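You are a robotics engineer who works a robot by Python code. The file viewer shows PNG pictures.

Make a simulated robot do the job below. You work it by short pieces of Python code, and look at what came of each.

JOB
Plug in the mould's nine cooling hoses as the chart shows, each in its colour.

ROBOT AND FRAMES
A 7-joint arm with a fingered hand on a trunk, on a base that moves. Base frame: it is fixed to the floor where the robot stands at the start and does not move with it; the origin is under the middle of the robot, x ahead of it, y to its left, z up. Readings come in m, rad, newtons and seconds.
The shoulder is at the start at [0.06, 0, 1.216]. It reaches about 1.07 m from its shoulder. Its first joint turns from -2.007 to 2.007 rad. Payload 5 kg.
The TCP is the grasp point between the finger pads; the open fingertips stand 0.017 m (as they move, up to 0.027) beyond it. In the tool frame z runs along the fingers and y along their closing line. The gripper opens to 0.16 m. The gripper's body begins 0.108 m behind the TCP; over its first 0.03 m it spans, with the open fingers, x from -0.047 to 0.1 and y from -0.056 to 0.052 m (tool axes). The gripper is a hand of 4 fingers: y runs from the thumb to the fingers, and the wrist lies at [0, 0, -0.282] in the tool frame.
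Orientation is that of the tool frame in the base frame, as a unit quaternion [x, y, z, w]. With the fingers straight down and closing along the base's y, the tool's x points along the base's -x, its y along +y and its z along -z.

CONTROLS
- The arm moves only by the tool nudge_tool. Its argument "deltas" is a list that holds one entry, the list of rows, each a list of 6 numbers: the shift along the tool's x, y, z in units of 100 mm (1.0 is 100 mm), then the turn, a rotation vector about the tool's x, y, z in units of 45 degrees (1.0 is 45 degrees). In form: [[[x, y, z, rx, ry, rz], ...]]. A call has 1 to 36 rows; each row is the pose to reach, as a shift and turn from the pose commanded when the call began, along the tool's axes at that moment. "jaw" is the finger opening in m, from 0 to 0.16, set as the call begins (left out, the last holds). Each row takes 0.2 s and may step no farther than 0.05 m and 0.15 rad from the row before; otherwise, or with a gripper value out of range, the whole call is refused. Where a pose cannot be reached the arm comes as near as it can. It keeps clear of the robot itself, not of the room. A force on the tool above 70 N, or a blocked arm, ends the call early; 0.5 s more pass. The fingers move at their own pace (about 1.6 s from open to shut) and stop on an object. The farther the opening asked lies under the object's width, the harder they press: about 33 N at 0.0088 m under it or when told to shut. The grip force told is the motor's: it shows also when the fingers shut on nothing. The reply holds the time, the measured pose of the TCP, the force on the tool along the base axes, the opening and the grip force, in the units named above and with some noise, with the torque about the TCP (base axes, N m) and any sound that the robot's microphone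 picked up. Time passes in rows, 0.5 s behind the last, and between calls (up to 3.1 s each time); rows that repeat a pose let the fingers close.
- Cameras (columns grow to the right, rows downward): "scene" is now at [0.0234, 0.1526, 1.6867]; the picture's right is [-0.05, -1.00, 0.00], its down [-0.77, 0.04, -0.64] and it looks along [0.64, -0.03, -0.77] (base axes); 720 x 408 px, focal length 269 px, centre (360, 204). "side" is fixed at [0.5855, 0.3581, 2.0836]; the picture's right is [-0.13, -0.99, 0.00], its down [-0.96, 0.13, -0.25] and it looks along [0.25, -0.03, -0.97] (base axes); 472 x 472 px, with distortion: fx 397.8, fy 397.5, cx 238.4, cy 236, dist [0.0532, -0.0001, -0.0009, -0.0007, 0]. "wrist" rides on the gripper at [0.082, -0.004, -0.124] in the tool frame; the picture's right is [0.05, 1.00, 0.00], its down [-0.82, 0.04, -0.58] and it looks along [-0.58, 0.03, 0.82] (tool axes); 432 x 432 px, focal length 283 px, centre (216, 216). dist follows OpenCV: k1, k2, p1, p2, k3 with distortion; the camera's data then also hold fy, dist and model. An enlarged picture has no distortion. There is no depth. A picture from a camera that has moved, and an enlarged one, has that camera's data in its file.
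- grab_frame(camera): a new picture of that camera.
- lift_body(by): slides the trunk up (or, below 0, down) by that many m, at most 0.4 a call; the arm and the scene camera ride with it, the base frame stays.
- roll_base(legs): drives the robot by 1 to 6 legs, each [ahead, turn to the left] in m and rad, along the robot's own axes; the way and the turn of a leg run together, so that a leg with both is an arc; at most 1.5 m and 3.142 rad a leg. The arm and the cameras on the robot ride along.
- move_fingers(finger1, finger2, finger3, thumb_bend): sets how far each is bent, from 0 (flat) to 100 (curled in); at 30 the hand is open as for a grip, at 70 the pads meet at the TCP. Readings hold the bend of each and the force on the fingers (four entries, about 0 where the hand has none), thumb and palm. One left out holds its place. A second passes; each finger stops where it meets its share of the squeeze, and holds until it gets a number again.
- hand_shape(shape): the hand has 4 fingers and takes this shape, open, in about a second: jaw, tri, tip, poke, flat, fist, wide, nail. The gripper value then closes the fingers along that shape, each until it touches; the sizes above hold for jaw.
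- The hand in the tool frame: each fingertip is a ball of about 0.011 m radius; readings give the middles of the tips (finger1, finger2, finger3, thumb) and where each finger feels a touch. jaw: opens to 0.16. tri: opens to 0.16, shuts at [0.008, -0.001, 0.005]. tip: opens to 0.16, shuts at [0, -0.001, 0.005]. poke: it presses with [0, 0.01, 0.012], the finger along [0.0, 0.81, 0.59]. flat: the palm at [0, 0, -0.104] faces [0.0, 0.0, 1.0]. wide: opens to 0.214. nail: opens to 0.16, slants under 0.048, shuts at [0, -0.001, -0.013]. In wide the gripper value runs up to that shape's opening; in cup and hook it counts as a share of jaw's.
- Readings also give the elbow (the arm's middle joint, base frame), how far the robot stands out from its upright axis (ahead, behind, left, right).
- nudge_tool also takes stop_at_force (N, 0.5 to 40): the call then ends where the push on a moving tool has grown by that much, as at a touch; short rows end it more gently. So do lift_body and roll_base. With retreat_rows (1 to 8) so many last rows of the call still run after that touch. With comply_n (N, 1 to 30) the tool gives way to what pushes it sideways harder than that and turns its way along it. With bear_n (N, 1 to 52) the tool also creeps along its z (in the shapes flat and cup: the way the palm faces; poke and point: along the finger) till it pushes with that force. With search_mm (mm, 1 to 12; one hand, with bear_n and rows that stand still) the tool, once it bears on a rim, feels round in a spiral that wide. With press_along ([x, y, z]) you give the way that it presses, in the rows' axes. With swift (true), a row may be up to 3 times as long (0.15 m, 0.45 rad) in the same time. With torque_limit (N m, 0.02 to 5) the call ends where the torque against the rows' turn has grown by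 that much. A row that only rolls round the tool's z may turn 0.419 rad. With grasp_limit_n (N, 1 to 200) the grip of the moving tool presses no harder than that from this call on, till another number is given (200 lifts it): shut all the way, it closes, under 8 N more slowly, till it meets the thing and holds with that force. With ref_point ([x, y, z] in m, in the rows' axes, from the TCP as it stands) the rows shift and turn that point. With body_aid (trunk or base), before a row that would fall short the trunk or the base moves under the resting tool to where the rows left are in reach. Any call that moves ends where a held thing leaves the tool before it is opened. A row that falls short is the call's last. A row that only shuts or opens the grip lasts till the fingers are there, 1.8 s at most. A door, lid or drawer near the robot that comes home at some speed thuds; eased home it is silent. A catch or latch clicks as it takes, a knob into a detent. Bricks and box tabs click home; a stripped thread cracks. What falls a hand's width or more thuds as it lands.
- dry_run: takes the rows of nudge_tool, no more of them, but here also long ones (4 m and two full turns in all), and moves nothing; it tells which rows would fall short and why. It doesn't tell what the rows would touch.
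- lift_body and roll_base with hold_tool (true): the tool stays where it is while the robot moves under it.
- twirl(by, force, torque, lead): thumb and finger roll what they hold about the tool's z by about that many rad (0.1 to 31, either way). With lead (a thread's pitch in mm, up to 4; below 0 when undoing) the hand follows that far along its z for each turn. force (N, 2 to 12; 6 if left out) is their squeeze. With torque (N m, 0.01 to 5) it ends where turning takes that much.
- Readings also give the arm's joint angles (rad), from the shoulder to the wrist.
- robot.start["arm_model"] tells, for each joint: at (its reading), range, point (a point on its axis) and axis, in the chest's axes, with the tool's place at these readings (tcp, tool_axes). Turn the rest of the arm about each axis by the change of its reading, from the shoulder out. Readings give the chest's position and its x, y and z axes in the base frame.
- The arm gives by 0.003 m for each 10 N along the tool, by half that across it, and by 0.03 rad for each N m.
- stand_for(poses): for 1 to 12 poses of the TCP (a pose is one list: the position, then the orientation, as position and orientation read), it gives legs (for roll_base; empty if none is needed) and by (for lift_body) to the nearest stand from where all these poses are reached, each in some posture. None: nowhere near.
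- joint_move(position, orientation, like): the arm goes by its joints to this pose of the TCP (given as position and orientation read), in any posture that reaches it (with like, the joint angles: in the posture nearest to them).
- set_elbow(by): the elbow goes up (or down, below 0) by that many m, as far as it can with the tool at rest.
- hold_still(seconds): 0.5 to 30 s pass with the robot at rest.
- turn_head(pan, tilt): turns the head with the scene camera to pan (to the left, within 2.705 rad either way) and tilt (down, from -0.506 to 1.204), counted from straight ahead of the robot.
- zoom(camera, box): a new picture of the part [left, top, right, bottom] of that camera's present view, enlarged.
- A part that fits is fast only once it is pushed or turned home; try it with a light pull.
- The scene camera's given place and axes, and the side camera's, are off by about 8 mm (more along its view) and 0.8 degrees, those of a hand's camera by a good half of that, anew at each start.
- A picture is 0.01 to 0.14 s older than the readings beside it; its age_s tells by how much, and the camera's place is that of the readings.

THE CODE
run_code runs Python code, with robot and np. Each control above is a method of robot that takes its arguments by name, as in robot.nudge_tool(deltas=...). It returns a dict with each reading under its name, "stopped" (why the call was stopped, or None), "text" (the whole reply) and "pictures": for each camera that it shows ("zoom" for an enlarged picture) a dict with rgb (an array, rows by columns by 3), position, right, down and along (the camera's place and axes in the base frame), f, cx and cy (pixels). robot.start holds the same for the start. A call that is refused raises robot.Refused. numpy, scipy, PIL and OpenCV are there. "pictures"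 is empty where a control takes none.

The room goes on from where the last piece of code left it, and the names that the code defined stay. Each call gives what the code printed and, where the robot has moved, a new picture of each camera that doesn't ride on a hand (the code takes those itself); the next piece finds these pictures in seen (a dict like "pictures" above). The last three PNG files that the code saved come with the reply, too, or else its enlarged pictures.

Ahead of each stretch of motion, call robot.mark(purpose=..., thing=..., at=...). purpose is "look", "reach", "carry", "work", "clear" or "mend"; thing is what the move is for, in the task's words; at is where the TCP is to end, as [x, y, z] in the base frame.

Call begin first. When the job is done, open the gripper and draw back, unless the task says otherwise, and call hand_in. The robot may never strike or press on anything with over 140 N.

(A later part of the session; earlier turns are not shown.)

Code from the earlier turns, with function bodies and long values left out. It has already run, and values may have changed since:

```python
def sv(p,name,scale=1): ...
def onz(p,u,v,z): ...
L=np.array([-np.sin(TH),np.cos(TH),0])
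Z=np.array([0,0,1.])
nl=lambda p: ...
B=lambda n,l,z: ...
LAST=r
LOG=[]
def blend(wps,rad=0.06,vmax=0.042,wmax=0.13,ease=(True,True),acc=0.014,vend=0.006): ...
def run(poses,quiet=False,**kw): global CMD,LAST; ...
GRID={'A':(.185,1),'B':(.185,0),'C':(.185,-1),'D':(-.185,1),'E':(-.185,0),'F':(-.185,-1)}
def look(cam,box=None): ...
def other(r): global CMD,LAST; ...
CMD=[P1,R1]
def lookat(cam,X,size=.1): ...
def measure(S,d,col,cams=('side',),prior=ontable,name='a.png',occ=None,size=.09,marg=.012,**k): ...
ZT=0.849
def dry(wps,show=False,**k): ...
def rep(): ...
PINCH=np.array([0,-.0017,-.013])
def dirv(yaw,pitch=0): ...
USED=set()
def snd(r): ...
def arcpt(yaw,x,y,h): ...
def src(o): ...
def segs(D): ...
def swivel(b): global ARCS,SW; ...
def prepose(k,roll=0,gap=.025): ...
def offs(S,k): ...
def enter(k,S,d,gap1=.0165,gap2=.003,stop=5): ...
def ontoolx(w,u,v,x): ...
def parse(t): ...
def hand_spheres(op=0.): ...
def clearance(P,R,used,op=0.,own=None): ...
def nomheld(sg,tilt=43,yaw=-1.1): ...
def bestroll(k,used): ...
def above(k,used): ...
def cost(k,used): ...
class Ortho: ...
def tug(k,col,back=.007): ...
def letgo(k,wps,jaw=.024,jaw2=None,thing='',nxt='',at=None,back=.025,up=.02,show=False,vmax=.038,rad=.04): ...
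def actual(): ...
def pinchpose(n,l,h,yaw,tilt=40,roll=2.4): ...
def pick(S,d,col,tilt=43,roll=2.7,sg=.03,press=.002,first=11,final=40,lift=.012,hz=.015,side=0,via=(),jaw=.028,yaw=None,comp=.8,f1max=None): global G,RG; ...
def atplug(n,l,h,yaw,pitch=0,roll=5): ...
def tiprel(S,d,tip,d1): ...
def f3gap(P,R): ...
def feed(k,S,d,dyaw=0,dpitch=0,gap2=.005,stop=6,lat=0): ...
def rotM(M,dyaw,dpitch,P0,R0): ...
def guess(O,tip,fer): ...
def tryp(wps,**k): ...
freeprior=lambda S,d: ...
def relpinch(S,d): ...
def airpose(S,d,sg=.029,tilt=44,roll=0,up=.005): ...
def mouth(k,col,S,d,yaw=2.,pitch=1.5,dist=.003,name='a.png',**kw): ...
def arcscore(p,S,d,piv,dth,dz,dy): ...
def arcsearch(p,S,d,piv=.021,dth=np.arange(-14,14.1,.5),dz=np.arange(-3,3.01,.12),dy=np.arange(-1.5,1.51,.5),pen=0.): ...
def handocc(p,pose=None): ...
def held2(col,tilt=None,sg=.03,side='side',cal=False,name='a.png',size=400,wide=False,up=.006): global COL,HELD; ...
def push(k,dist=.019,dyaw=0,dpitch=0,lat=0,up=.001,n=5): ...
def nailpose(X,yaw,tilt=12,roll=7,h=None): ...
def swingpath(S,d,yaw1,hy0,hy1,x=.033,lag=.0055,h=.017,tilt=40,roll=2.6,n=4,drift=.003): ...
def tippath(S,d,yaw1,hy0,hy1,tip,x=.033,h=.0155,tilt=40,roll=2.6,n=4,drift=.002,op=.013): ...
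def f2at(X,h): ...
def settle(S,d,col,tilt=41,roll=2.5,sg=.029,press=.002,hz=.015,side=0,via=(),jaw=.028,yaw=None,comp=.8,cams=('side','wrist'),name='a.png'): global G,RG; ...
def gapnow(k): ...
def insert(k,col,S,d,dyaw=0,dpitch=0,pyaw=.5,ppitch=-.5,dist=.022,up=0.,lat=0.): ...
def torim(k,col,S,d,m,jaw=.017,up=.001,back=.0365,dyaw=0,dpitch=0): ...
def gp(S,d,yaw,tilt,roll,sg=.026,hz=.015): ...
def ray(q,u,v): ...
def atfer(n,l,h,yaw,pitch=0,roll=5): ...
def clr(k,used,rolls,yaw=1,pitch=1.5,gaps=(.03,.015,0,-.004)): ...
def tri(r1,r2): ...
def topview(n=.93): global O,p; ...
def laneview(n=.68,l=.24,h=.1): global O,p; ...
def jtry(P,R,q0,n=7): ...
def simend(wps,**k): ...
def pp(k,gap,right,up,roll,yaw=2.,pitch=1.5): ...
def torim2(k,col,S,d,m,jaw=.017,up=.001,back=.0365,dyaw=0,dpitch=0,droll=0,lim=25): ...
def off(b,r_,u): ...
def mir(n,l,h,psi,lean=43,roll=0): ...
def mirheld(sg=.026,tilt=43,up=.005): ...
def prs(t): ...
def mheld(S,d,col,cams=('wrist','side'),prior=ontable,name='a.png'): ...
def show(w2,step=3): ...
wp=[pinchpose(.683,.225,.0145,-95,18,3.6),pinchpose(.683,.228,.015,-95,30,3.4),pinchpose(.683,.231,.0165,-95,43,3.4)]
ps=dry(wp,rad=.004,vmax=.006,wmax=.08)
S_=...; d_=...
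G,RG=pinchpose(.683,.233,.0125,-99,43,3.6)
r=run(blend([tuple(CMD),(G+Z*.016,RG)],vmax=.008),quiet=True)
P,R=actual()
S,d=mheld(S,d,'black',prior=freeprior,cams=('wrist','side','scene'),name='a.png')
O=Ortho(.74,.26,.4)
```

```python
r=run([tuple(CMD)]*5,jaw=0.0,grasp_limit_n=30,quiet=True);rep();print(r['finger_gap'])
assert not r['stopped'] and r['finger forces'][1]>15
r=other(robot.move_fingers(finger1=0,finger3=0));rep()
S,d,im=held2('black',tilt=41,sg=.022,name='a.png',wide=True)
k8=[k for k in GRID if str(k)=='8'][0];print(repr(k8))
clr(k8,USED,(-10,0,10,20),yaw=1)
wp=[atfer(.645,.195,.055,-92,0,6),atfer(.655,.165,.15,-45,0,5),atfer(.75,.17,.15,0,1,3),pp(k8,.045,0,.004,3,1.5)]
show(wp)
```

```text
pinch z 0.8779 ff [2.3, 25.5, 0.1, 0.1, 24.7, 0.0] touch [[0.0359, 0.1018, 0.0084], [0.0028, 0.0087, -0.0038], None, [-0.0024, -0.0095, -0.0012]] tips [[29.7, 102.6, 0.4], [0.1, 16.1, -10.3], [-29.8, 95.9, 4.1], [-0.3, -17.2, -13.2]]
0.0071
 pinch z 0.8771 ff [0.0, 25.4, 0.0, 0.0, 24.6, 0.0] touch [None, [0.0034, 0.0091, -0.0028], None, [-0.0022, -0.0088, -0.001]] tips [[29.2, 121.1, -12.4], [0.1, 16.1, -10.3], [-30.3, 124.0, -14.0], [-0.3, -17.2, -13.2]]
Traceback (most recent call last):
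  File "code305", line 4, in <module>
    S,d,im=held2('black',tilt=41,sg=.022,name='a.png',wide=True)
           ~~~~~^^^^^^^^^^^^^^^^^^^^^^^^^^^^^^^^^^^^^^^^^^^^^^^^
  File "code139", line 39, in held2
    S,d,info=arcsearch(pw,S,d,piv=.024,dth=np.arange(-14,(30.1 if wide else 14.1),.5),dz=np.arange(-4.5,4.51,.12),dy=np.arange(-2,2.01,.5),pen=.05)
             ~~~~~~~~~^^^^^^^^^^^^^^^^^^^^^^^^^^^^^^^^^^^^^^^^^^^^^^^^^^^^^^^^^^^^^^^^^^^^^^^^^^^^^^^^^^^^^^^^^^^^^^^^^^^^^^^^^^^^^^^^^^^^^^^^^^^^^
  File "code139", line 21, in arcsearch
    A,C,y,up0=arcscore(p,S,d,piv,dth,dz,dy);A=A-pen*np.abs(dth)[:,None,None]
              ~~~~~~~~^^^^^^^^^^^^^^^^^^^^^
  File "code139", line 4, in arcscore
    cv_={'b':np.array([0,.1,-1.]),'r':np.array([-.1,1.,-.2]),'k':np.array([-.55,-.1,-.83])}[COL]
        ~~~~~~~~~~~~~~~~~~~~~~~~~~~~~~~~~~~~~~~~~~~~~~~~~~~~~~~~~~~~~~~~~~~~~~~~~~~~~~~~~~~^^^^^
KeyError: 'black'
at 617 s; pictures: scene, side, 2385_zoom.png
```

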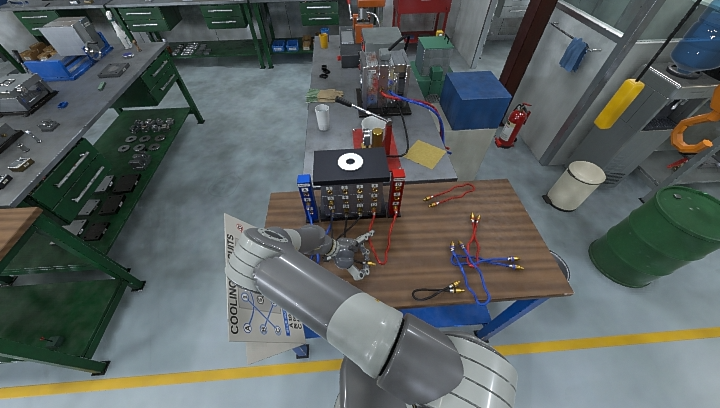

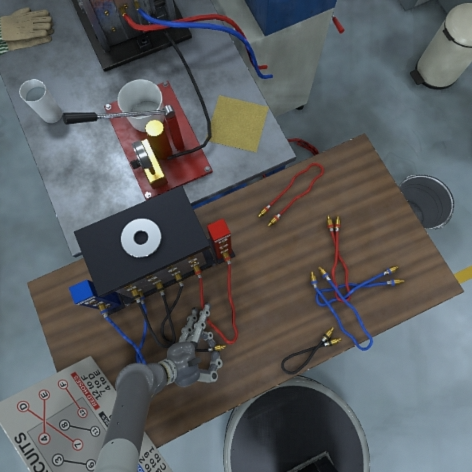

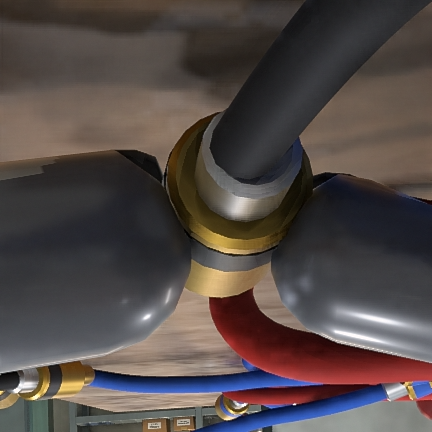

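```python
P,R=actual();d=dirv(-102,0);S=P+R@PINCH+d*.022-Z*.007
S,d=mheld(S,d,'k',prior=freeprior,cams=('wrist','side','scene'),name='b.png');HELD=(R.T@(S-P),R.T@d)
S,d,im=held2('k',name='a.png')
k8=[k for k in GRID if str(k)=='8'][0];print(repr(k8))
clr(k8,USED,(-10,0,10,20),yaw=1)
wp=[atfer(.645,.195,.055,-92,0,6),atfer(.655,.165,.15,-45,0,5),atfer(.75,.17,.15,0,1,3),pp(k8,.045,0,.004,3,1.5)]
show(wp)
```

```text
plug [0.6809 0.2106 0.8699] (-102.8, 2.3) 170
pinch back 22.6 left -3.3 up 8.3 | tilt 40.2 yaw -5.6
plug [0.6808 0.2107 0.87  ] (-104.3, 3.1) (25.0, 1.0, -0.3, 0.5, 'alt', 16.7) (23.9, 0.0, 0.0, 0.2) | back 21.8 up 7.8, y 1.6, tilt 39.1 yaw -7.0
'8'
8 -10 [(19.5, 'f1-10'), (19.8, 'th-mfR'), (32.3, 'f3-5'), (38.0, 'palm-top')]
8 0 [(16.4, 'th-mfR'), (37.6, 'palm-top'), (37.6, 'f1-10'), (41.0, 'f3-top')]
8 10 [(14.4, 'th-mfR'), (32.2, 'f3-top'), (47.6, 'th-12'), (50.0, 'f1-5')]
8 20 [(13.3, 'th-mfR'), (24.5, 'f3-top'), (44.1, 'th-12'), (50.4, 'th-F')]
[0.678 0.215 0.874] [-1.04  1.42 -0.6   1.61 -0.13  0.83  0.58  0.  ]
[0.648 0.168 0.918] [-1.16  1.27 -0.64  2.03 -0.13  0.32  0.59  0.  ]
[0.66  0.157 0.962] [-1.28  1.24 -0.76  2.26 -0.18 -0.1   0.56  0.  ]
[0.682 0.151 0.996] [-1.33  1.3  -0.9   2.41 -0.17 -0.58  0.49  0.  ]
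[0.73  0.16  0.998] [-1.22  1.42 -0.99  2.38 -0.12 -1.03  0.37  0.  ]
[0.792 0.171 0.993] [-1.05  1.49 -1.06  2.21 -0.14 -1.32  0.26  0.  ]
[0.864 0.178 0.976] [-0.96  1.55 -1.09  1.99 -0.22 -1.23  0.31  0.  ]
[0.864 0.178 0.976] [-0.96  1.55 -1.09  1.99 -0.22 -1.23  0.31  0.  ]
19 every row is in reach
at 617 s; pictures: scene, side, b.png, a.png
```

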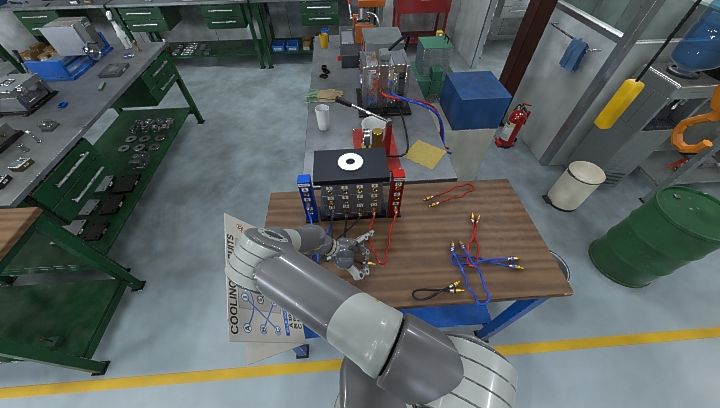

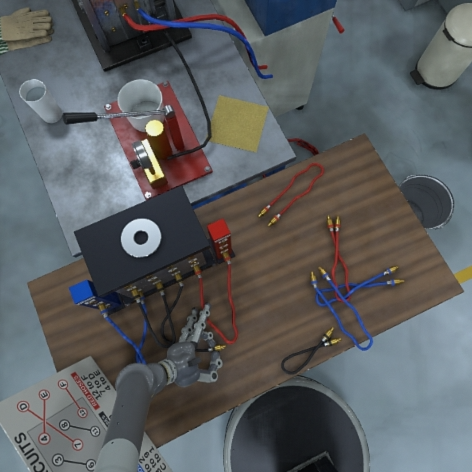

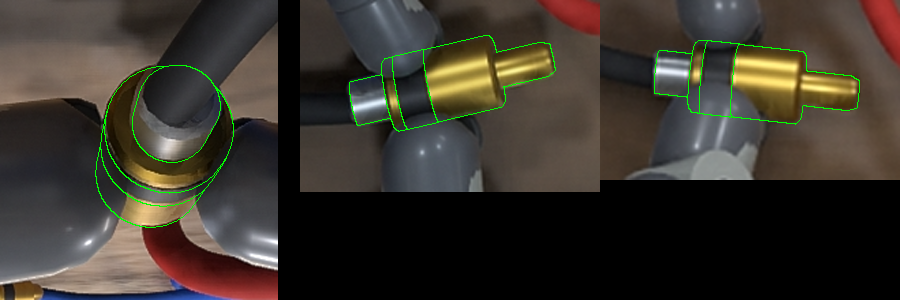

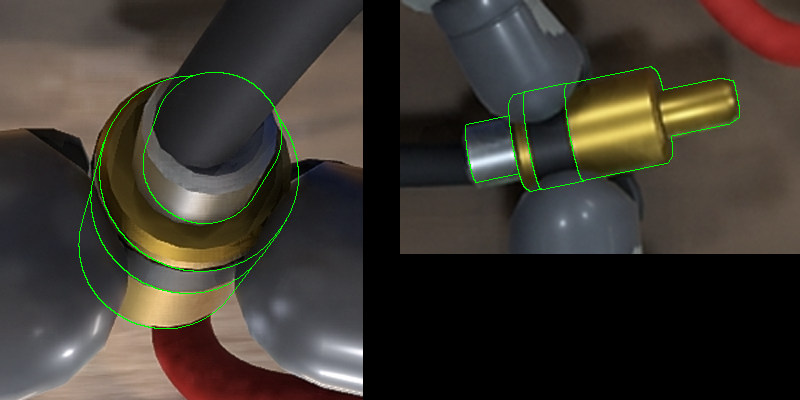

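```python
wp=[atfer(.632,.19,.055,-92,0,6),atfer(.645,.16,.15,-45,0,5),atfer(.75,.17,.155,0,1,3),pp(k8,.045,0,.003,3,1.5)]
robot.mark(purpose='carry',thing='black hose 11-8, second plug to port 8',at=pp(k8,0,0,0,3,1.5)[0].tolist())
r=run(dry(wp,rad=.03,vmax=.03));rep()
S,d,im=held2('k',cal=True,name='a.png');print(offs(S+d*.014,k8))
p=lookat('scene',B(.82,.24,ZT+.08),.3);sv(p,'b.png');sv(look('wrist'),'c.png',1.5)
```

```text
t 621.9 nl [0.8635 0.1786 0.9761] err [-0.2732  0.3966  0.7115] F [-0.8 -0.3 -0.7] T [-0.01  0.07 -0.02] gap 0.1241 grip 24.0 q [-0.96  1.54 -1.08  1.98 -0.23 -1.22  0.3 ]  
 pinch z 0.9846 ff [0.0, 24.4, 0.1, 0.0, 24.3, 0.0] touch [None, [-0.0042, 0.0102, -0.001], None, [-0.0065, -0.0073, -0.0001]] tips [[29.4, 119.7, -10.5], [0.7, 15.9, -9.7], [-29.9, 125.1, -15.3], [0.0, -15.9, -12.9]]
sockets 4 [0.1 0.1] [0.1 0.2]
plug [0.8749 0.1809 0.9808] (5.0, 10.9) (10.9, 9.5, -0.2, -0.5, 'alt', 9.3) (13.5, 0.0, 0.1, -0.0) | back 19.0 up 6.0, y 2.2, tilt 30.0 yaw -2.4
[-34.5   2.7   9.4]
at 622 s; pictures: scene, side, a.png, b.png, c.png
```

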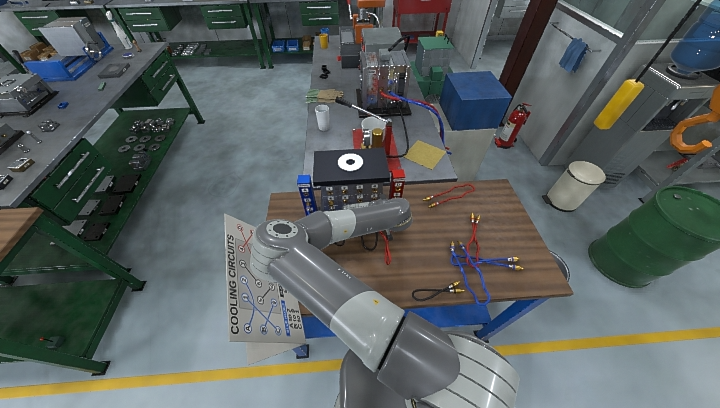

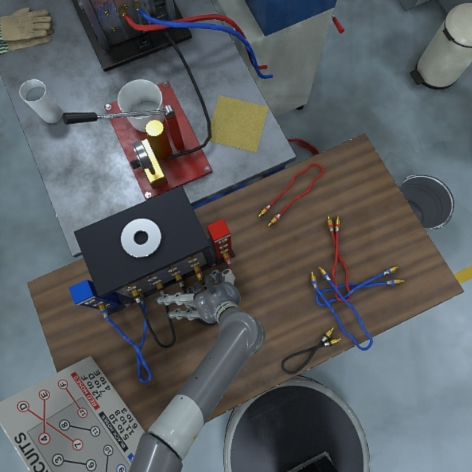

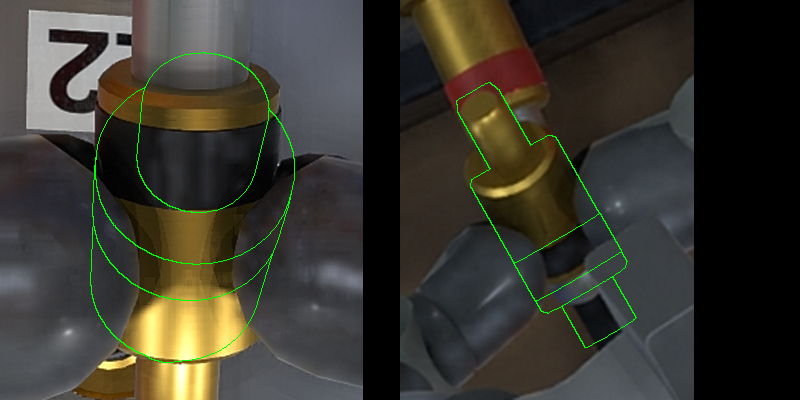

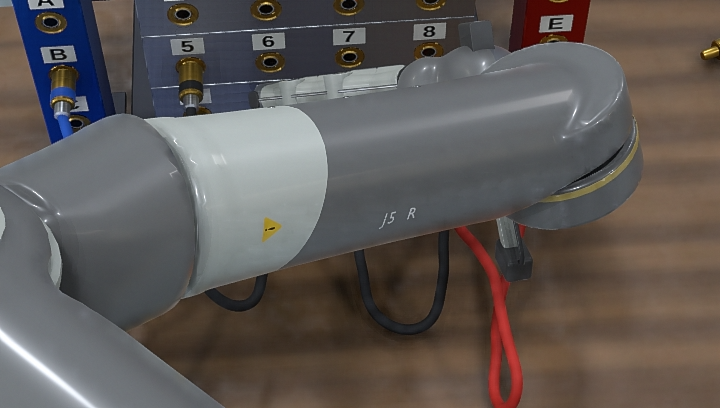

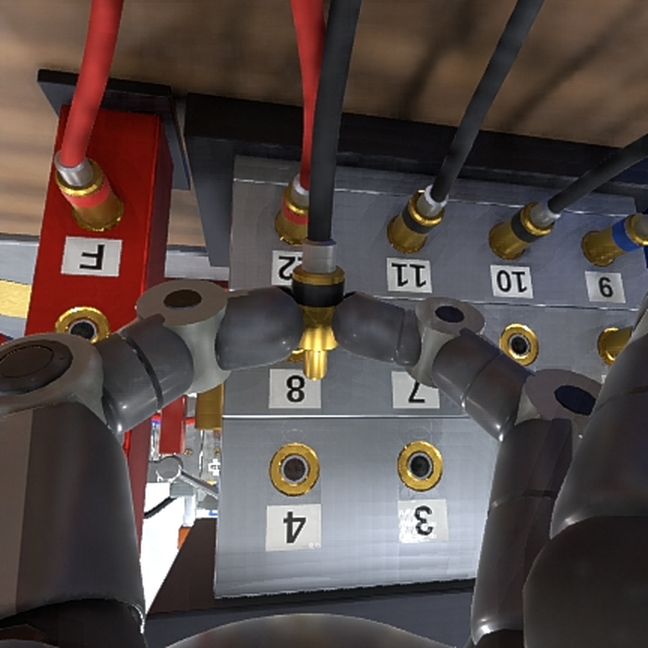

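```python
D=[prs(t) for t in LOG];D=[x for x in D if 'finger_gap' in x]
def line(x):
    tc=x.get('touch');ft=np.array(x['fingertips'])
    f=lambda v:None if v is None else tuple((np.array(v)*1e3).round(1).tolist())
    print(x['time'],nl(np.array(x['position'])).round(3),'sep %.1f'%(np.linalg.norm(ft[1]-ft[3])*1e3),'dz %.1f'%((ft[1,2]-ft[3,2])*1e3),x['finger forces'][1],x['finger forces'][4],'Fz',x['force'][2],f(tc[1]) if tc else None,f(tc[3]) if tc else None,x.get('heard',''))
idx=[i for i,x in enumerate(D) if x.get('heard')=='snap']
for i in idx:
    print('--')
    j=i
    while j>0 and D[j]['finger forces'][1]>1 and i-j<16: j-=1
    for x in D[j:i+1]: line(x)
```

```text
--
208.3 [0.89  0.36  0.906] sep 50.4 dz 2.7 0.1 0.0 Fz -0.5 None None 
209.8 [0.89  0.361 0.903] sep 31.6 dz 3.6 13.4 12.1 Fz 0.1 (-4.9, 6.5, -4.3) (-6.1, -9.8, -3.5) 
211.4 [0.893 0.361 0.898] sep 30.0 dz 3.7 21.5 24.1 Fz 1.4 (-3.3, 5.4, -7.3) (-7.2, -7.9, -6.9) 
212.3 [0.894 0.361 0.898] sep 28.8 dz 2.0 20.8 21.2 Fz 1.0 (-4.0, 4.2, -6.9) (-6.3, -9.2, -8.4) 
213.4 [0.898 0.361 0.901] sep 29.6 dz 3.5 22.2 18.6 Fz -0.7 (-5.2, 5.5, -6.5) (-6.2, -9.5, -7.0) snap
--
223.6 [0.805 0.186 0.856] sep 48.7 dz 2.0 0.1 5.7 Fz 12.3 None (7.1, -26.3, -3.9) 
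225.1 [0.803 0.187 0.856] sep 34.1 dz 2.8 7.9 11.0 Fz 11.9 (0.8, 7.5, -9.4) (1.3, -13.3, -8.6) 
226.0 [0.804 0.185 0.867] sep 34.1 dz 2.8 8.1 8.3 Fz 1.1 (0.3, 7.9, -7.8) (1.6, -10.4, -10.4) 
227.3 [0.803 0.186 0.868] sep 32.8 dz 2.7 27.7 27.8 Fz 3.0 (-1.9, 6.1, -3.6) (-1.1, -9.9, -4.6) 
228.2 [0.803 0.186 0.869] sep 32.8 dz 2.7 27.7 27.9 Fz 4.5 (-2.0, 7.2, -3.7) (-1.3, -9.5, -4.8) 
229.1 [0.804 0.186 0.867] sep 32.8 dz 2.7 27.7 27.8 Fz 0.2 (-2.4, 6.7, -4.0) (-0.4, -9.8, -5.3) 
232.3 [0.891 0.454 0.968] sep 32.8 dz 2.7 27.5 27.5 Fz -0.9 (-1.4, 7.9, -3.9) (-1.7, -9.9, -5.4) 
234.3 [0.904 0.456 0.973] sep 32.8 dz 2.7 27.3 27.3 Fz -1.1 (-2.3, 7.4, -4.1) (-1.4, -10.6, -5.5) 
235.6 [0.911 0.456 0.973] sep 32.8 dz 2.7 29.1 31.0 Fz -1.0 (-1.3, 7.5, -4.0) (-0.3, -10.2, -3.0) 
236.4 [0.918 0.456 0.974] sep 33.3 dz 2.0 30.0 33.1 Fz 1.0 (0.5, 7.0, -2.2) (2.4, -9.6, -1.7) snap
--
249.4 [0.832 0.065 0.855] sep 51.8 dz 2.1 0.0 6.5 Fz 8.1 None (7.6, -27.1, -3.0) 
251.2 [0.833 0.065 0.855] sep 33.6 dz 3.2 7.7 12.1 Fz 9.3 (-5.3, 6.4, -3.0) (-1.0, -15.0, -3.7) 
252.2 [0.834 0.064 0.867] sep 33.6 dz 1.7 3.9 4.2 Fz 0.9 (-4.3, 6.3, -2.3) (-4.9, -11.4, -4.4) 
253.8 [0.831 0.066 0.868] sep 32.0 dz 1.5 26.4 27.0 Fz 3.7 (-4.2, 6.9, -1.3) (-4.7, -10.5, -1.7) 
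254.3 [0.831 0.067 0.868] sep 32.4 dz 2.2 26.5 27.3 Fz 4.5 (-4.5, 7.1, -1.0) (-4.9, -10.9, -1.8) 
255.4 [0.832 0.065 0.866] sep 32.4 dz 2.2 26.2 26.9 Fz -0.7 (-3.5, 6.9, -1.3) (-4.7, -11.4, -1.3) 
258.2 [0.772 0.29  0.902] sep 32.2 dz 1.9 26.6 27.7 Fz -1.6 (-4.2, 7.0, -0.8) (-5.6, -10.2, -1.3) 
260.8 [0.866 0.3   0.911] sep 31.5 dz 2.3 26.8 28.3 Fz -1.7 (-5.3, 5.5, -0.6) (-3.7, -11.1, -1.1) 
262.4 [0.883 0.3   0.911] sep 31.5 dz 2.3 26.6 28.2 Fz -1.0 (-5.3, 6.2, -0.9) (-4.2, -11.0, -1.1) 
264.1 [0.889 0.3   0.911] sep 31.5 dz 2.3 26.9 29.9 Fz -1.0 (-3.3, 5.7, -0.3) (-3.5, -11.1, -0.7) 
265.4 [0.891 0.301 0.911] sep 31.5 dz 2.3 25.8 32.0 Fz -3.2 (-1.8, 6.8, -2.2) (-2.4, -11.5, -1.6) 
266.5 [0.899 0.303 0.912] sep 32.9 dz 2.3 30.7 35.8 Fz -0.3 (-2.0, 5.0, -2.2) (-3.1, -12.4, -1.7) snap
--
274.7 [0.764 0.39  0.859] sep 51.1 dz 2.3 0.0 0.1 Fz 1.1 None None 
276.2 [0.762 0.39  0.861] sep 34.7 dz 1.9 7.9 8.4 Fz 3.2 (1.0, 5.7, -4.6) (-2.7, -11.5, -4.1) 
277.1 [0.763 0.391 0.87 ] sep 33.4 dz 1.1 6.2 6.2 Fz 0.8 (0.8, 6.4, -4.4) (-1.0, -11.5, -3.4) 
278.3 [0.762 0.39  0.872] sep 32.5 dz 2.6 21.2 21.1 Fz 1.7 (-0.5, 6.4, -1.7) (-0.2, -10.8, -0.9) 
279.3 [0.764 0.391 0.871] sep 33.2 dz 1.5 22.2 22.2 Fz -0.8 (-0.6, 7.6, -1.4) (-0.2, -11.0, 0.0) 
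283.0 [0.869 0.36  0.971] sep 31.5 dz 0.7 22.1 23.4 Fz -1.9 (-0.5, 4.9, -0.5) (-0.1, -12.4, 0.2) 
284.2 [0.882 0.36  0.975] sep 31.5 dz 0.7 22.0 23.5 Fz -1.1 (-1.1, 4.6, -0.6) (-0.3, -11.4, -0.1) 
286.1 [0.892 0.36  0.974] sep 31.5 dz 0.7 20.8 24.9 Fz -0.3 (0.2, 5.1, -0.4) (0.4, -12.3, 0.2) 
287.6 [0.899 0.361 0.975] sep 32.5 dz -0.2 18.4 22.7 Fz -1.1 (3.5, 5.1, -1.0) (0.0, -10.7, -0.2) 
288.6 [0.907 0.358 0.974] sep 32.9 dz 2.0 15.2 20.7 Fz -1.2 (3.3, 9.2, -2.1) (0.8, -7.8, -1.8) snap
--
378.8 [0.889 0.184 0.908] sep 41.1 dz 3.1 0.1 0.0 Fz -0.9 None None 
380.4 [0.888 0.183 0.907] sep 30.5 dz 0.8 18.9 23.7 Fz 0.6 (-4.0, 4.4, -6.3) (-7.0, -10.8, -2.3) 
381.3 [0.888 0.183 0.907] sep 30.5 dz 0.8 18.7 24.1 Fz 1.2 (-4.0, 4.1, -6.5) (-6.6, -11.1, -2.1) 
382.8 [0.896 0.185 0.906] sep 30.4 dz -2.5 36.6 24.4 Fz 0.6 (-5.6, 3.2, -7.6) (-5.4, -10.1, -5.5) snap
--
390.7 [ 0.741 -0.009  0.856] sep 50.2 dz 3.7 0.0 4.5 Fz 10.2 None (6.8, -27.6, -2.8) 
392.2 [ 0.743 -0.009  0.856] sep 34.8 dz 2.0 8.3 8.8 Fz 7.6 (-0.2, 5.8, -9.8) (0.9, -11.1, -8.6) 
393.1 [ 0.741 -0.01   0.868] sep 34.8 dz 2.0 8.7 8.7 Fz 0.8 (0.0, 5.9, -9.5) (1.5, -10.2, -8.5) 
394.4 [ 0.742 -0.01   0.869] sep 33.6 dz 3.1 27.6 27.7 Fz 5.9 (-0.7, 7.8, -3.4) (-2.5, -11.1, -5.0) 
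395.3 [ 0.74  -0.01   0.867] sep 33.6 dz 3.1 27.7 27.6 Fz -1.0 (-0.5, 7.5, -3.8) (-1.7, -10.7, -4.7) 
399.4 [0.874 0.087 0.91 ] sep 33.6 dz 3.1 27.1 27.2 Fz -1.2 (-0.1, 7.7, -4.6) (-2.3, -10.3, -4.7) 
400.2 [0.887 0.084 0.91 ] sep 33.6 dz 3.1 27.1 27.2 Fz -1.0 (0.2, 8.3, -3.8) (-2.6, -9.6, -4.9) 
401.7 [0.897 0.086 0.911] sep 33.6 dz 3.1 27.5 29.2 Fz -1.1 (0.4, 6.6, -4.2) (-1.8, -9.9, -4.1) 
403.4 [0.913 0.084 0.912] sep 34.3 dz 4.1 25.5 27.5 Fz 1.5 (-0.6, 9.0, -4.8) (-1.1, -7.8, -4.2) snap
--
544.6 [0.893 0.238 0.909] sep 40.5 dz 4.1 0.1 1.3 Fz 1.4 None (2.0, -54.5, -14.1) 
546.5 [0.894 0.238 0.909] sep 32.8 dz 0.8 13.5 14.1 Fz 2.1 (-6.6, 9.7, -1.9) (-6.3, -9.8, -1.4) 
547.4 [0.893 0.238 0.909] sep 31.3 dz 1.2 16.2 16.8 Fz 0.8 (-6.1, 8.0, -1.4) (-6.1, -9.4, -1.0) 
548.8 [0.899 0.237 0.908] sep 32.9 dz 1.4 30.2 22.2 Fz 0.6 (-4.8, 9.2, -4.7) (-6.1, -8.5, -2.3) snap
at 622 s; pictures: none, as the robot has not moved
```

```python
P,R=actual();d=dirv(5,40);S=P+R@np.array([0,0,-.003])+d*.016
S,d=mheld(S,d,'k',prior=freeprior,cams=('wrist','side'),name='b.png');HELD=(R.T@(S-P),R.T@d);print(HELD)
print(nl(S-d*.037), nl(S-d*.028))
```

```text
plug [0.8743 0.1811 0.9857] (5.1, 52.3) 340
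pinch back 12.6 left -3.9 up 15.2 | tilt -11.3 yaw 0.4
(array([-0.0154,  0.0017, -0.0003]), array([-0.9807,  0.0066, -0.1955]))
[0.8517 0.1791 0.9565] [0.8572 0.1796 0.9636]
at 622 s; pictures: b.png
```

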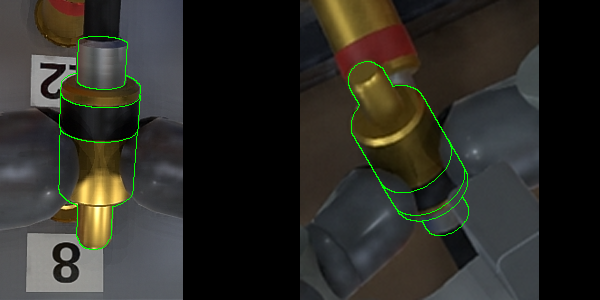

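```python
Pq,Rq=pinchpose(.712,.2,.052,-64,43,4.5)
robot.mark(purpose='mend',thing='black hose 11-8, second plug',at=pinchpose(.725,.212,.016,-66,43,4.5)[0].tolist())
wp=[pinchpose(.77,.185,.128,-12,43,3),pinchpose(.715,.192,.095,-52,43,4),(Pq,Rq)]
show(wp)
r=run(dry(wp,rad=.03,vmax=.025));rep()
P,R=actual();S,d=P+R@HELD[0],R@HELD[1]
S,d=mheld(S,d,'k',prior=freeprior,cams=('wrist','side'),name='a.png');HELD=(R.T@(S-P),R.T@d)
G,RG=pinchpose(.725,.212,.016,-66,43,4.5)
O=Ortho(.77,.25,.35);O.show('b.png',hands=[(G,RG,.011)],hmax=.08);sv(look('wrist'),'c.png',1.5)
```

```text
[0.854 0.179 0.974] [-0.98  1.54 -1.06  2.02 -0.2  -1.2   0.3   0.  ]
[0.78  0.186 0.965] [-1.2   1.5  -0.95  2.21 -0.06 -0.93  0.38  0.  ]
[0.745 0.187 0.948] [-1.29  1.43 -0.85  2.17 -0.11 -0.43  0.48  0.  ]
[0.721 0.19  0.916] [-1.25  1.4  -0.74  2.   -0.12  0.04  0.52  0.  ]
[0.719 0.193 0.892] [-1.21  1.44 -0.7   1.9  -0.1   0.18  0.54  0.  ]
12 every row is in reach
t 625.1 nl [0.7187 0.1942 0.8917] err [0. 0. 0.] F [ 0.9  0.4 -0.3] T [ 0.02  0.02 -0.08] gap 0.1225 grip 0.2 q [-1.21  1.4  -0.71  1.92 -0.12  0.2   0.52] STOP stopped in row 12: the held thing left the tool; the commanded pose is now the measured one 
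 pinch z 0.9007 ff [0.0, 0.0, 0.1, 0.0, 0.0, 0.0] touch None tips [[30.0, 123.7, -13.9], [-0.5, 7.7, -15.2], [-29.9, 125.1, -15.3], [0.1, -10.4, -16.9]]
plug [0.741  0.2205 0.9212] (32.5, 39.4) 71
pinch back 40.2 left -1.3 up 6.7 | tilt -25.7 yaw 57.1
at 625 s; pictures: scene, side, a.png, b.png, c.png
```

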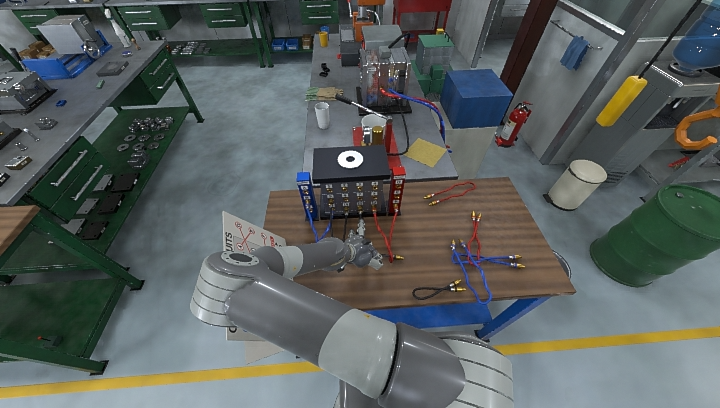

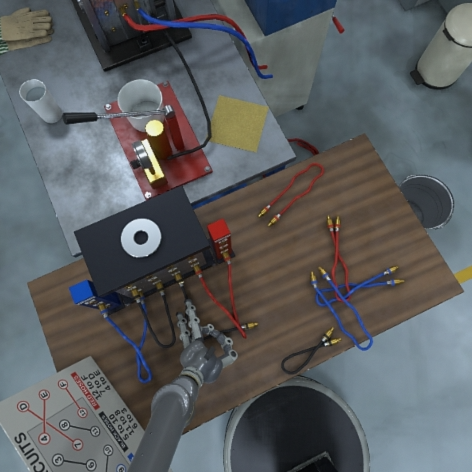

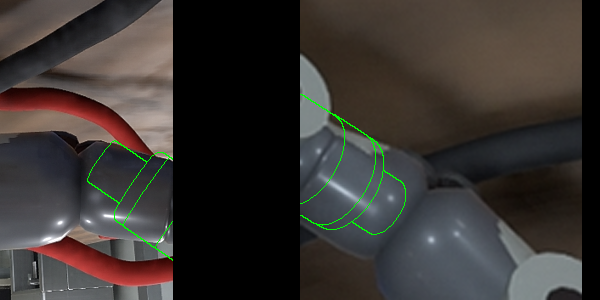

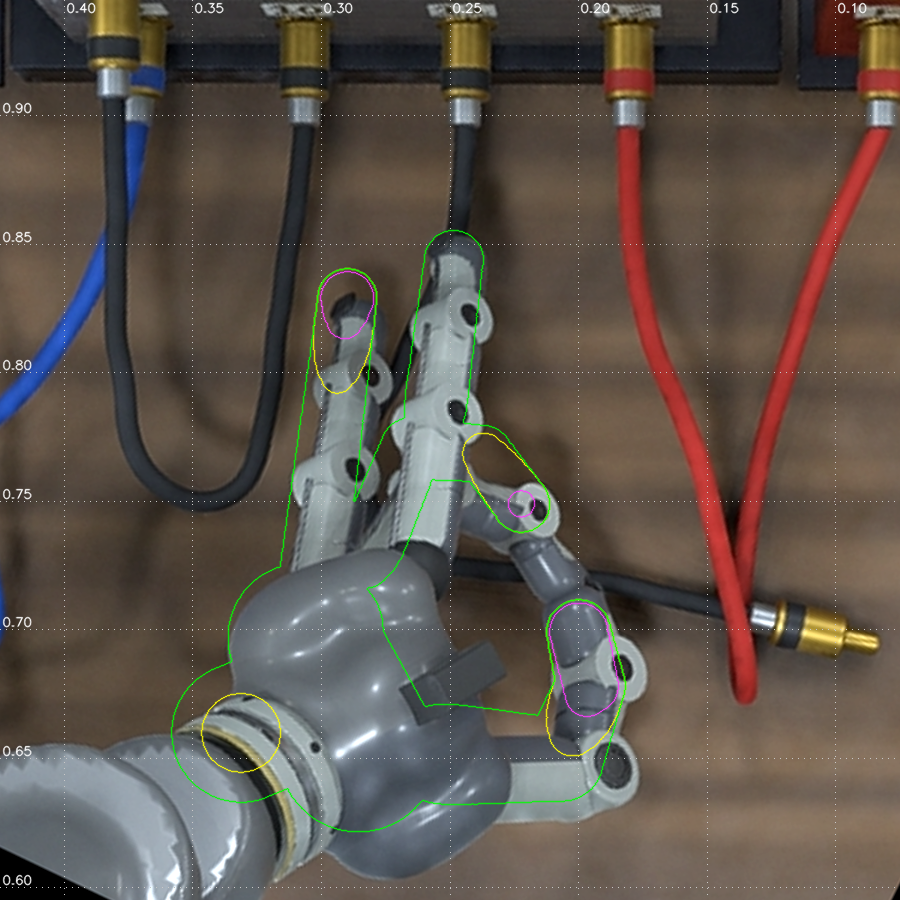

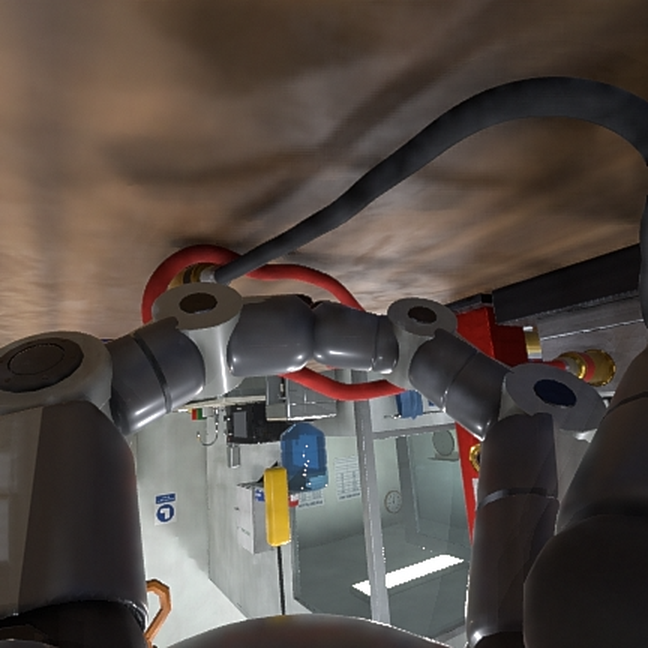

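```python
print(LAST.get('heard'))
p=lookat('scene',B(.72,.15,ZT+.02),.2);sv(p,'a.png');p2=lookat('side',B(.72,.15,ZT+.02),.2);sv(p2,'b.png',1.5)
w=look('wrist',[60,110,280,330]);sv(w,'c.png',1.7)
```

```text
None
at 625 s; pictures: a.png, b.png, c.png
```

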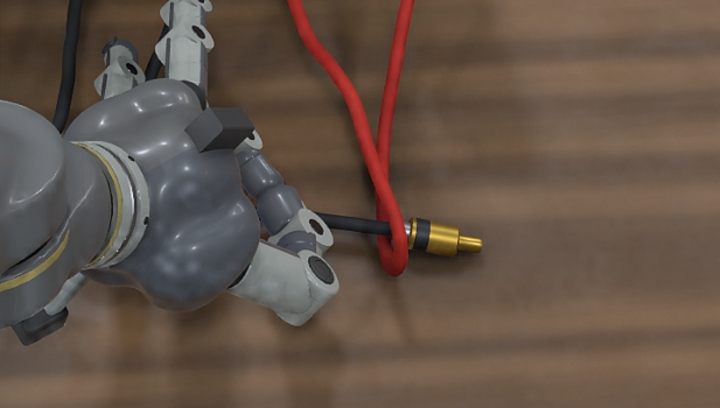

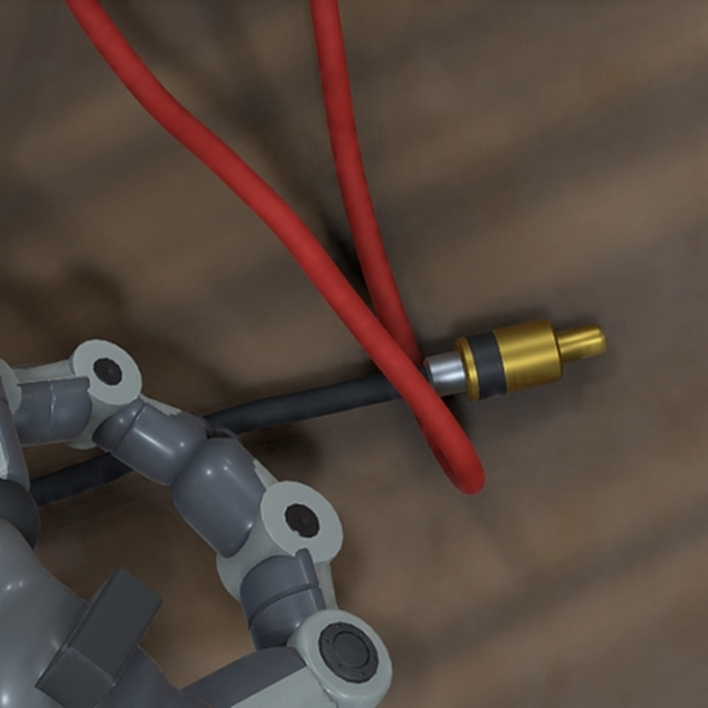

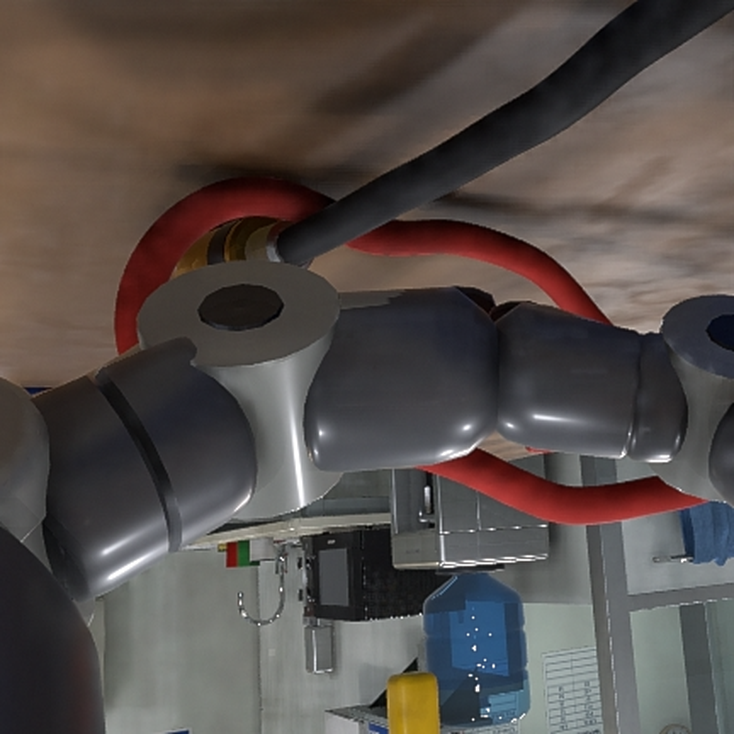

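```python
O=Ortho(.77,.22,.3)
w=look('wrist')
for u,v in [(222,273),(280,240),(340,205),(400,158),(460,110),(550,88),(630,120)]: print(nl(onz(w,u/1.5,v/1.5,ZT+.005)).round(3))
for u,v in [(425,376),(390,388),(300,405),(240,418),(100,468),(35,492)]: print('side',nl(onz(p2,u/1.5,v/1.5,ZT+.006)).round(4))
Ph,Rh=nailpose(B(.7135,.172,0),-70,28,6.5,h=.002)
O.show('b.png',hands=[(Ph,Rh,.012)],hmax=.08)
```

```text
[0.713 0.11  0.854]
[0.723 0.16  0.854]
[0.73  0.198 0.854]
[0.731 0.231 0.854]
[0.731 0.254 0.854]
[0.746 0.27  0.854]
[0.779 0.273 0.854]
side [0.7062 0.1344 0.855 ]
side [0.7075 0.1448 0.855 ]
side [0.7143 0.17   0.855 ]
side [0.7185 0.187  0.855 ]
side [0.7231 0.2288 0.855 ]
side [0.7251 0.2482 0.855 ]
at 625 s; pictures: b.png
```

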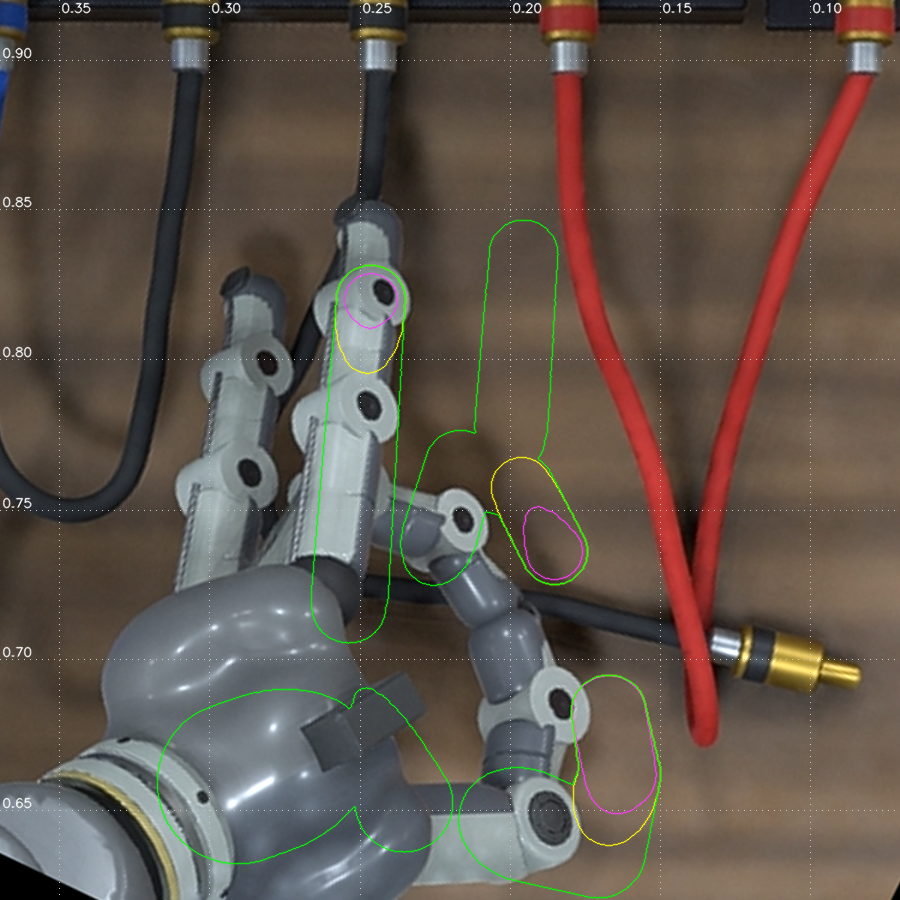

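```python
Ph,Rh=nailpose(B(.7155,.172,0),-72,26,6.8,h=.002)
robot.mark(purpose='mend',thing='black hose 11-8, near its free plug',at=Ph.tolist())
r=run(dry([(Ph+Z*.028+L*.003,Rh),(Ph+Z*.006,Rh),(Ph-Z*.002,Rh)],rad=.01,vmax=.015),jaw=.024);rep()
sv(look('wrist'),'c.png',1.5);O=Ortho(.77,.22,.3);O.show('b.png')
```

```text
t 626.6 nl [0.7177 0.1714 0.8522] err [ 0.5417 -0.6668  3.9149] F [-1.2  0.6 12.9] T [ 0.29 -0.3   0.11] gap 0.0249 grip 0.1 q [-0.79  1.24 -0.49  1.91 -0.13  0.05  0.42]  
 pinch z 0.8651 ff [0.0, 0.0, 0.0, 0.0, 7.8, 0.0] touch [None, None, None, [0.0079, -0.0247, -0.0045]] tips [[30.0, 128.9, -19.4], [0.3, 23.1, -12.0], [-29.9, 125.1, -15.3], [0.1, -24.5, -14.9]]
at 627 s; pictures: scene, side, c.png, b.png
```

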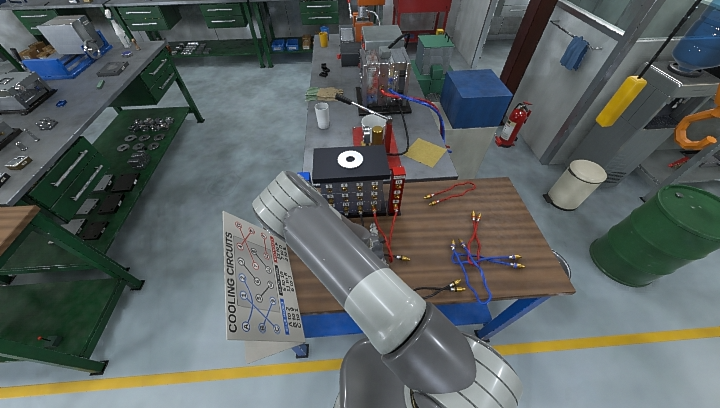

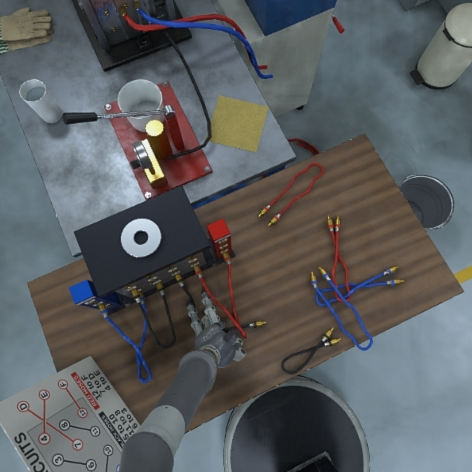

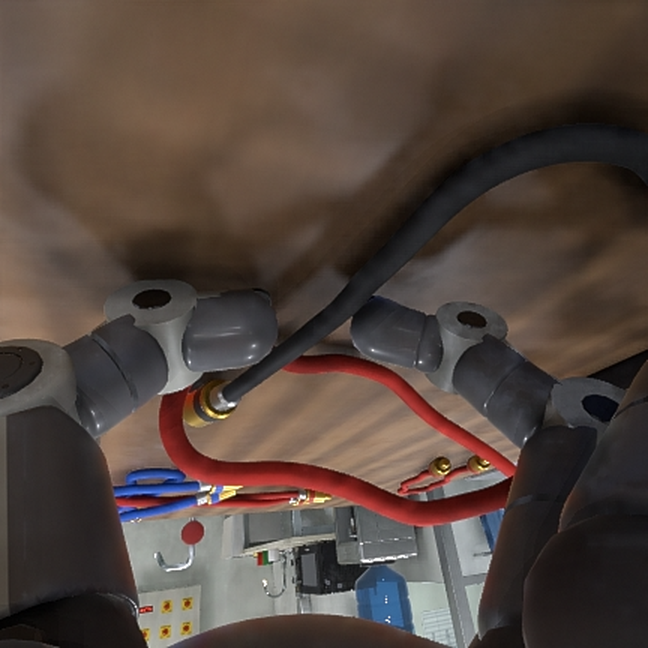

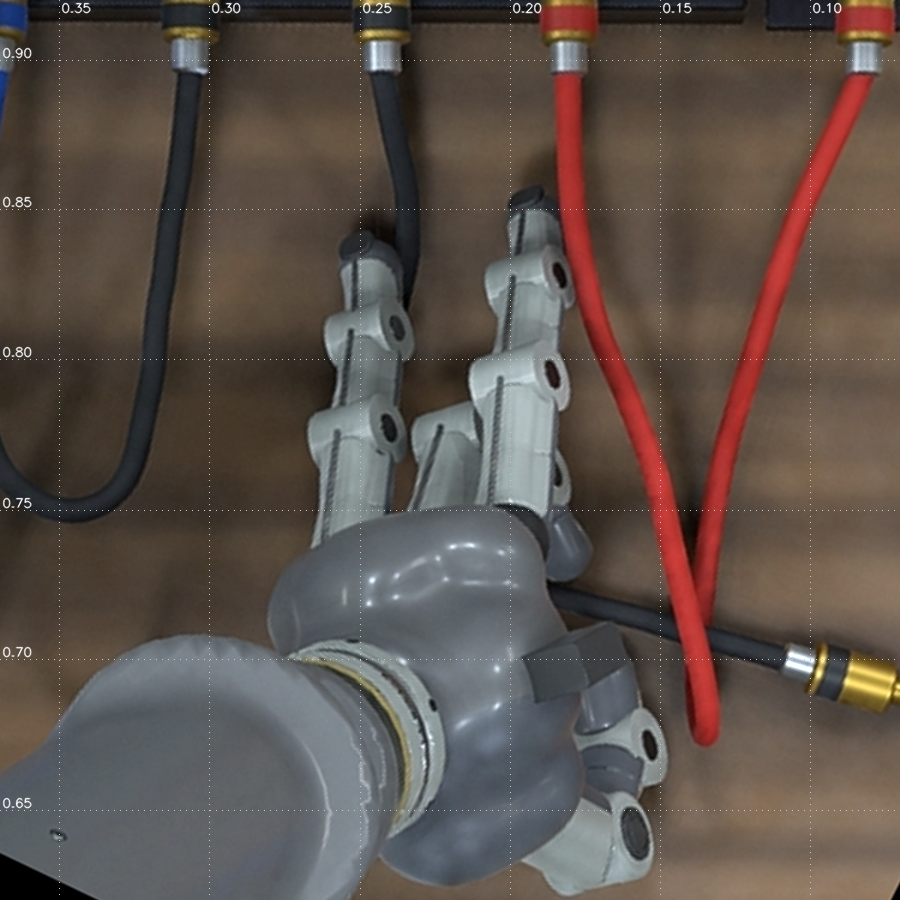

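```python
r=run([(CMD[0]+Z*.001,CMD[1])],jaw=0.0,grasp_limit_n=11,quiet=True);rep();print(r['finger_gap'])
wp=[nailpose(B(.7155,.177,0),-76,24,11,h=.02),nailpose(B(.712,.215,0),-92,20,11,h=.03),nailpose(B(.70,.265,0),-102,18,11,h=.028),nailpose(B(.685,.29,0),-108,18,11,h=.022)]
r=run(dry(wp,rad=.015,vmax=.015));rep()
sv(look('wrist'),'c.png',1.5);O=Ortho(.75,.24,.35);O.show('b.png')
```

```text
pinch z 0.8652 ff [0.0, 0.1, 0.1, 0.1, 4.6, 0.0] touch [None, None, None, [0.0084, -0.0181, -0.0021]] tips [[29.6, 128.4, -18.2], [0.7, 15.1, -10.9], [-29.7, 123.9, -13.9], [0.0, -17.0, -13.9]]
0.0078
t 630.6 nl [0.6879 0.2865 0.872 ] err [ 1.4084 -2.7435  1.6474] F [ 5.5 -2.1  1.9] T [-0.04 -0.29 -0.04] gap 0.0024 grip 10.9 q [-0.91  1.18 -0.45  1.78  0.1   0.46  0.7 ]  
 pinch z 0.8831 ff [0.1, 0.1, 0.0, 0.0, 0.1, 0.0] touch None tips [[29.8, 108.1, -2.0], [-0.2, 10.9, -11.1], [-29.3, 95.2, 3.9], [0.1, -16.0, -13.8]]
at 631 s; pictures: scene, side, c.png, b.png
```

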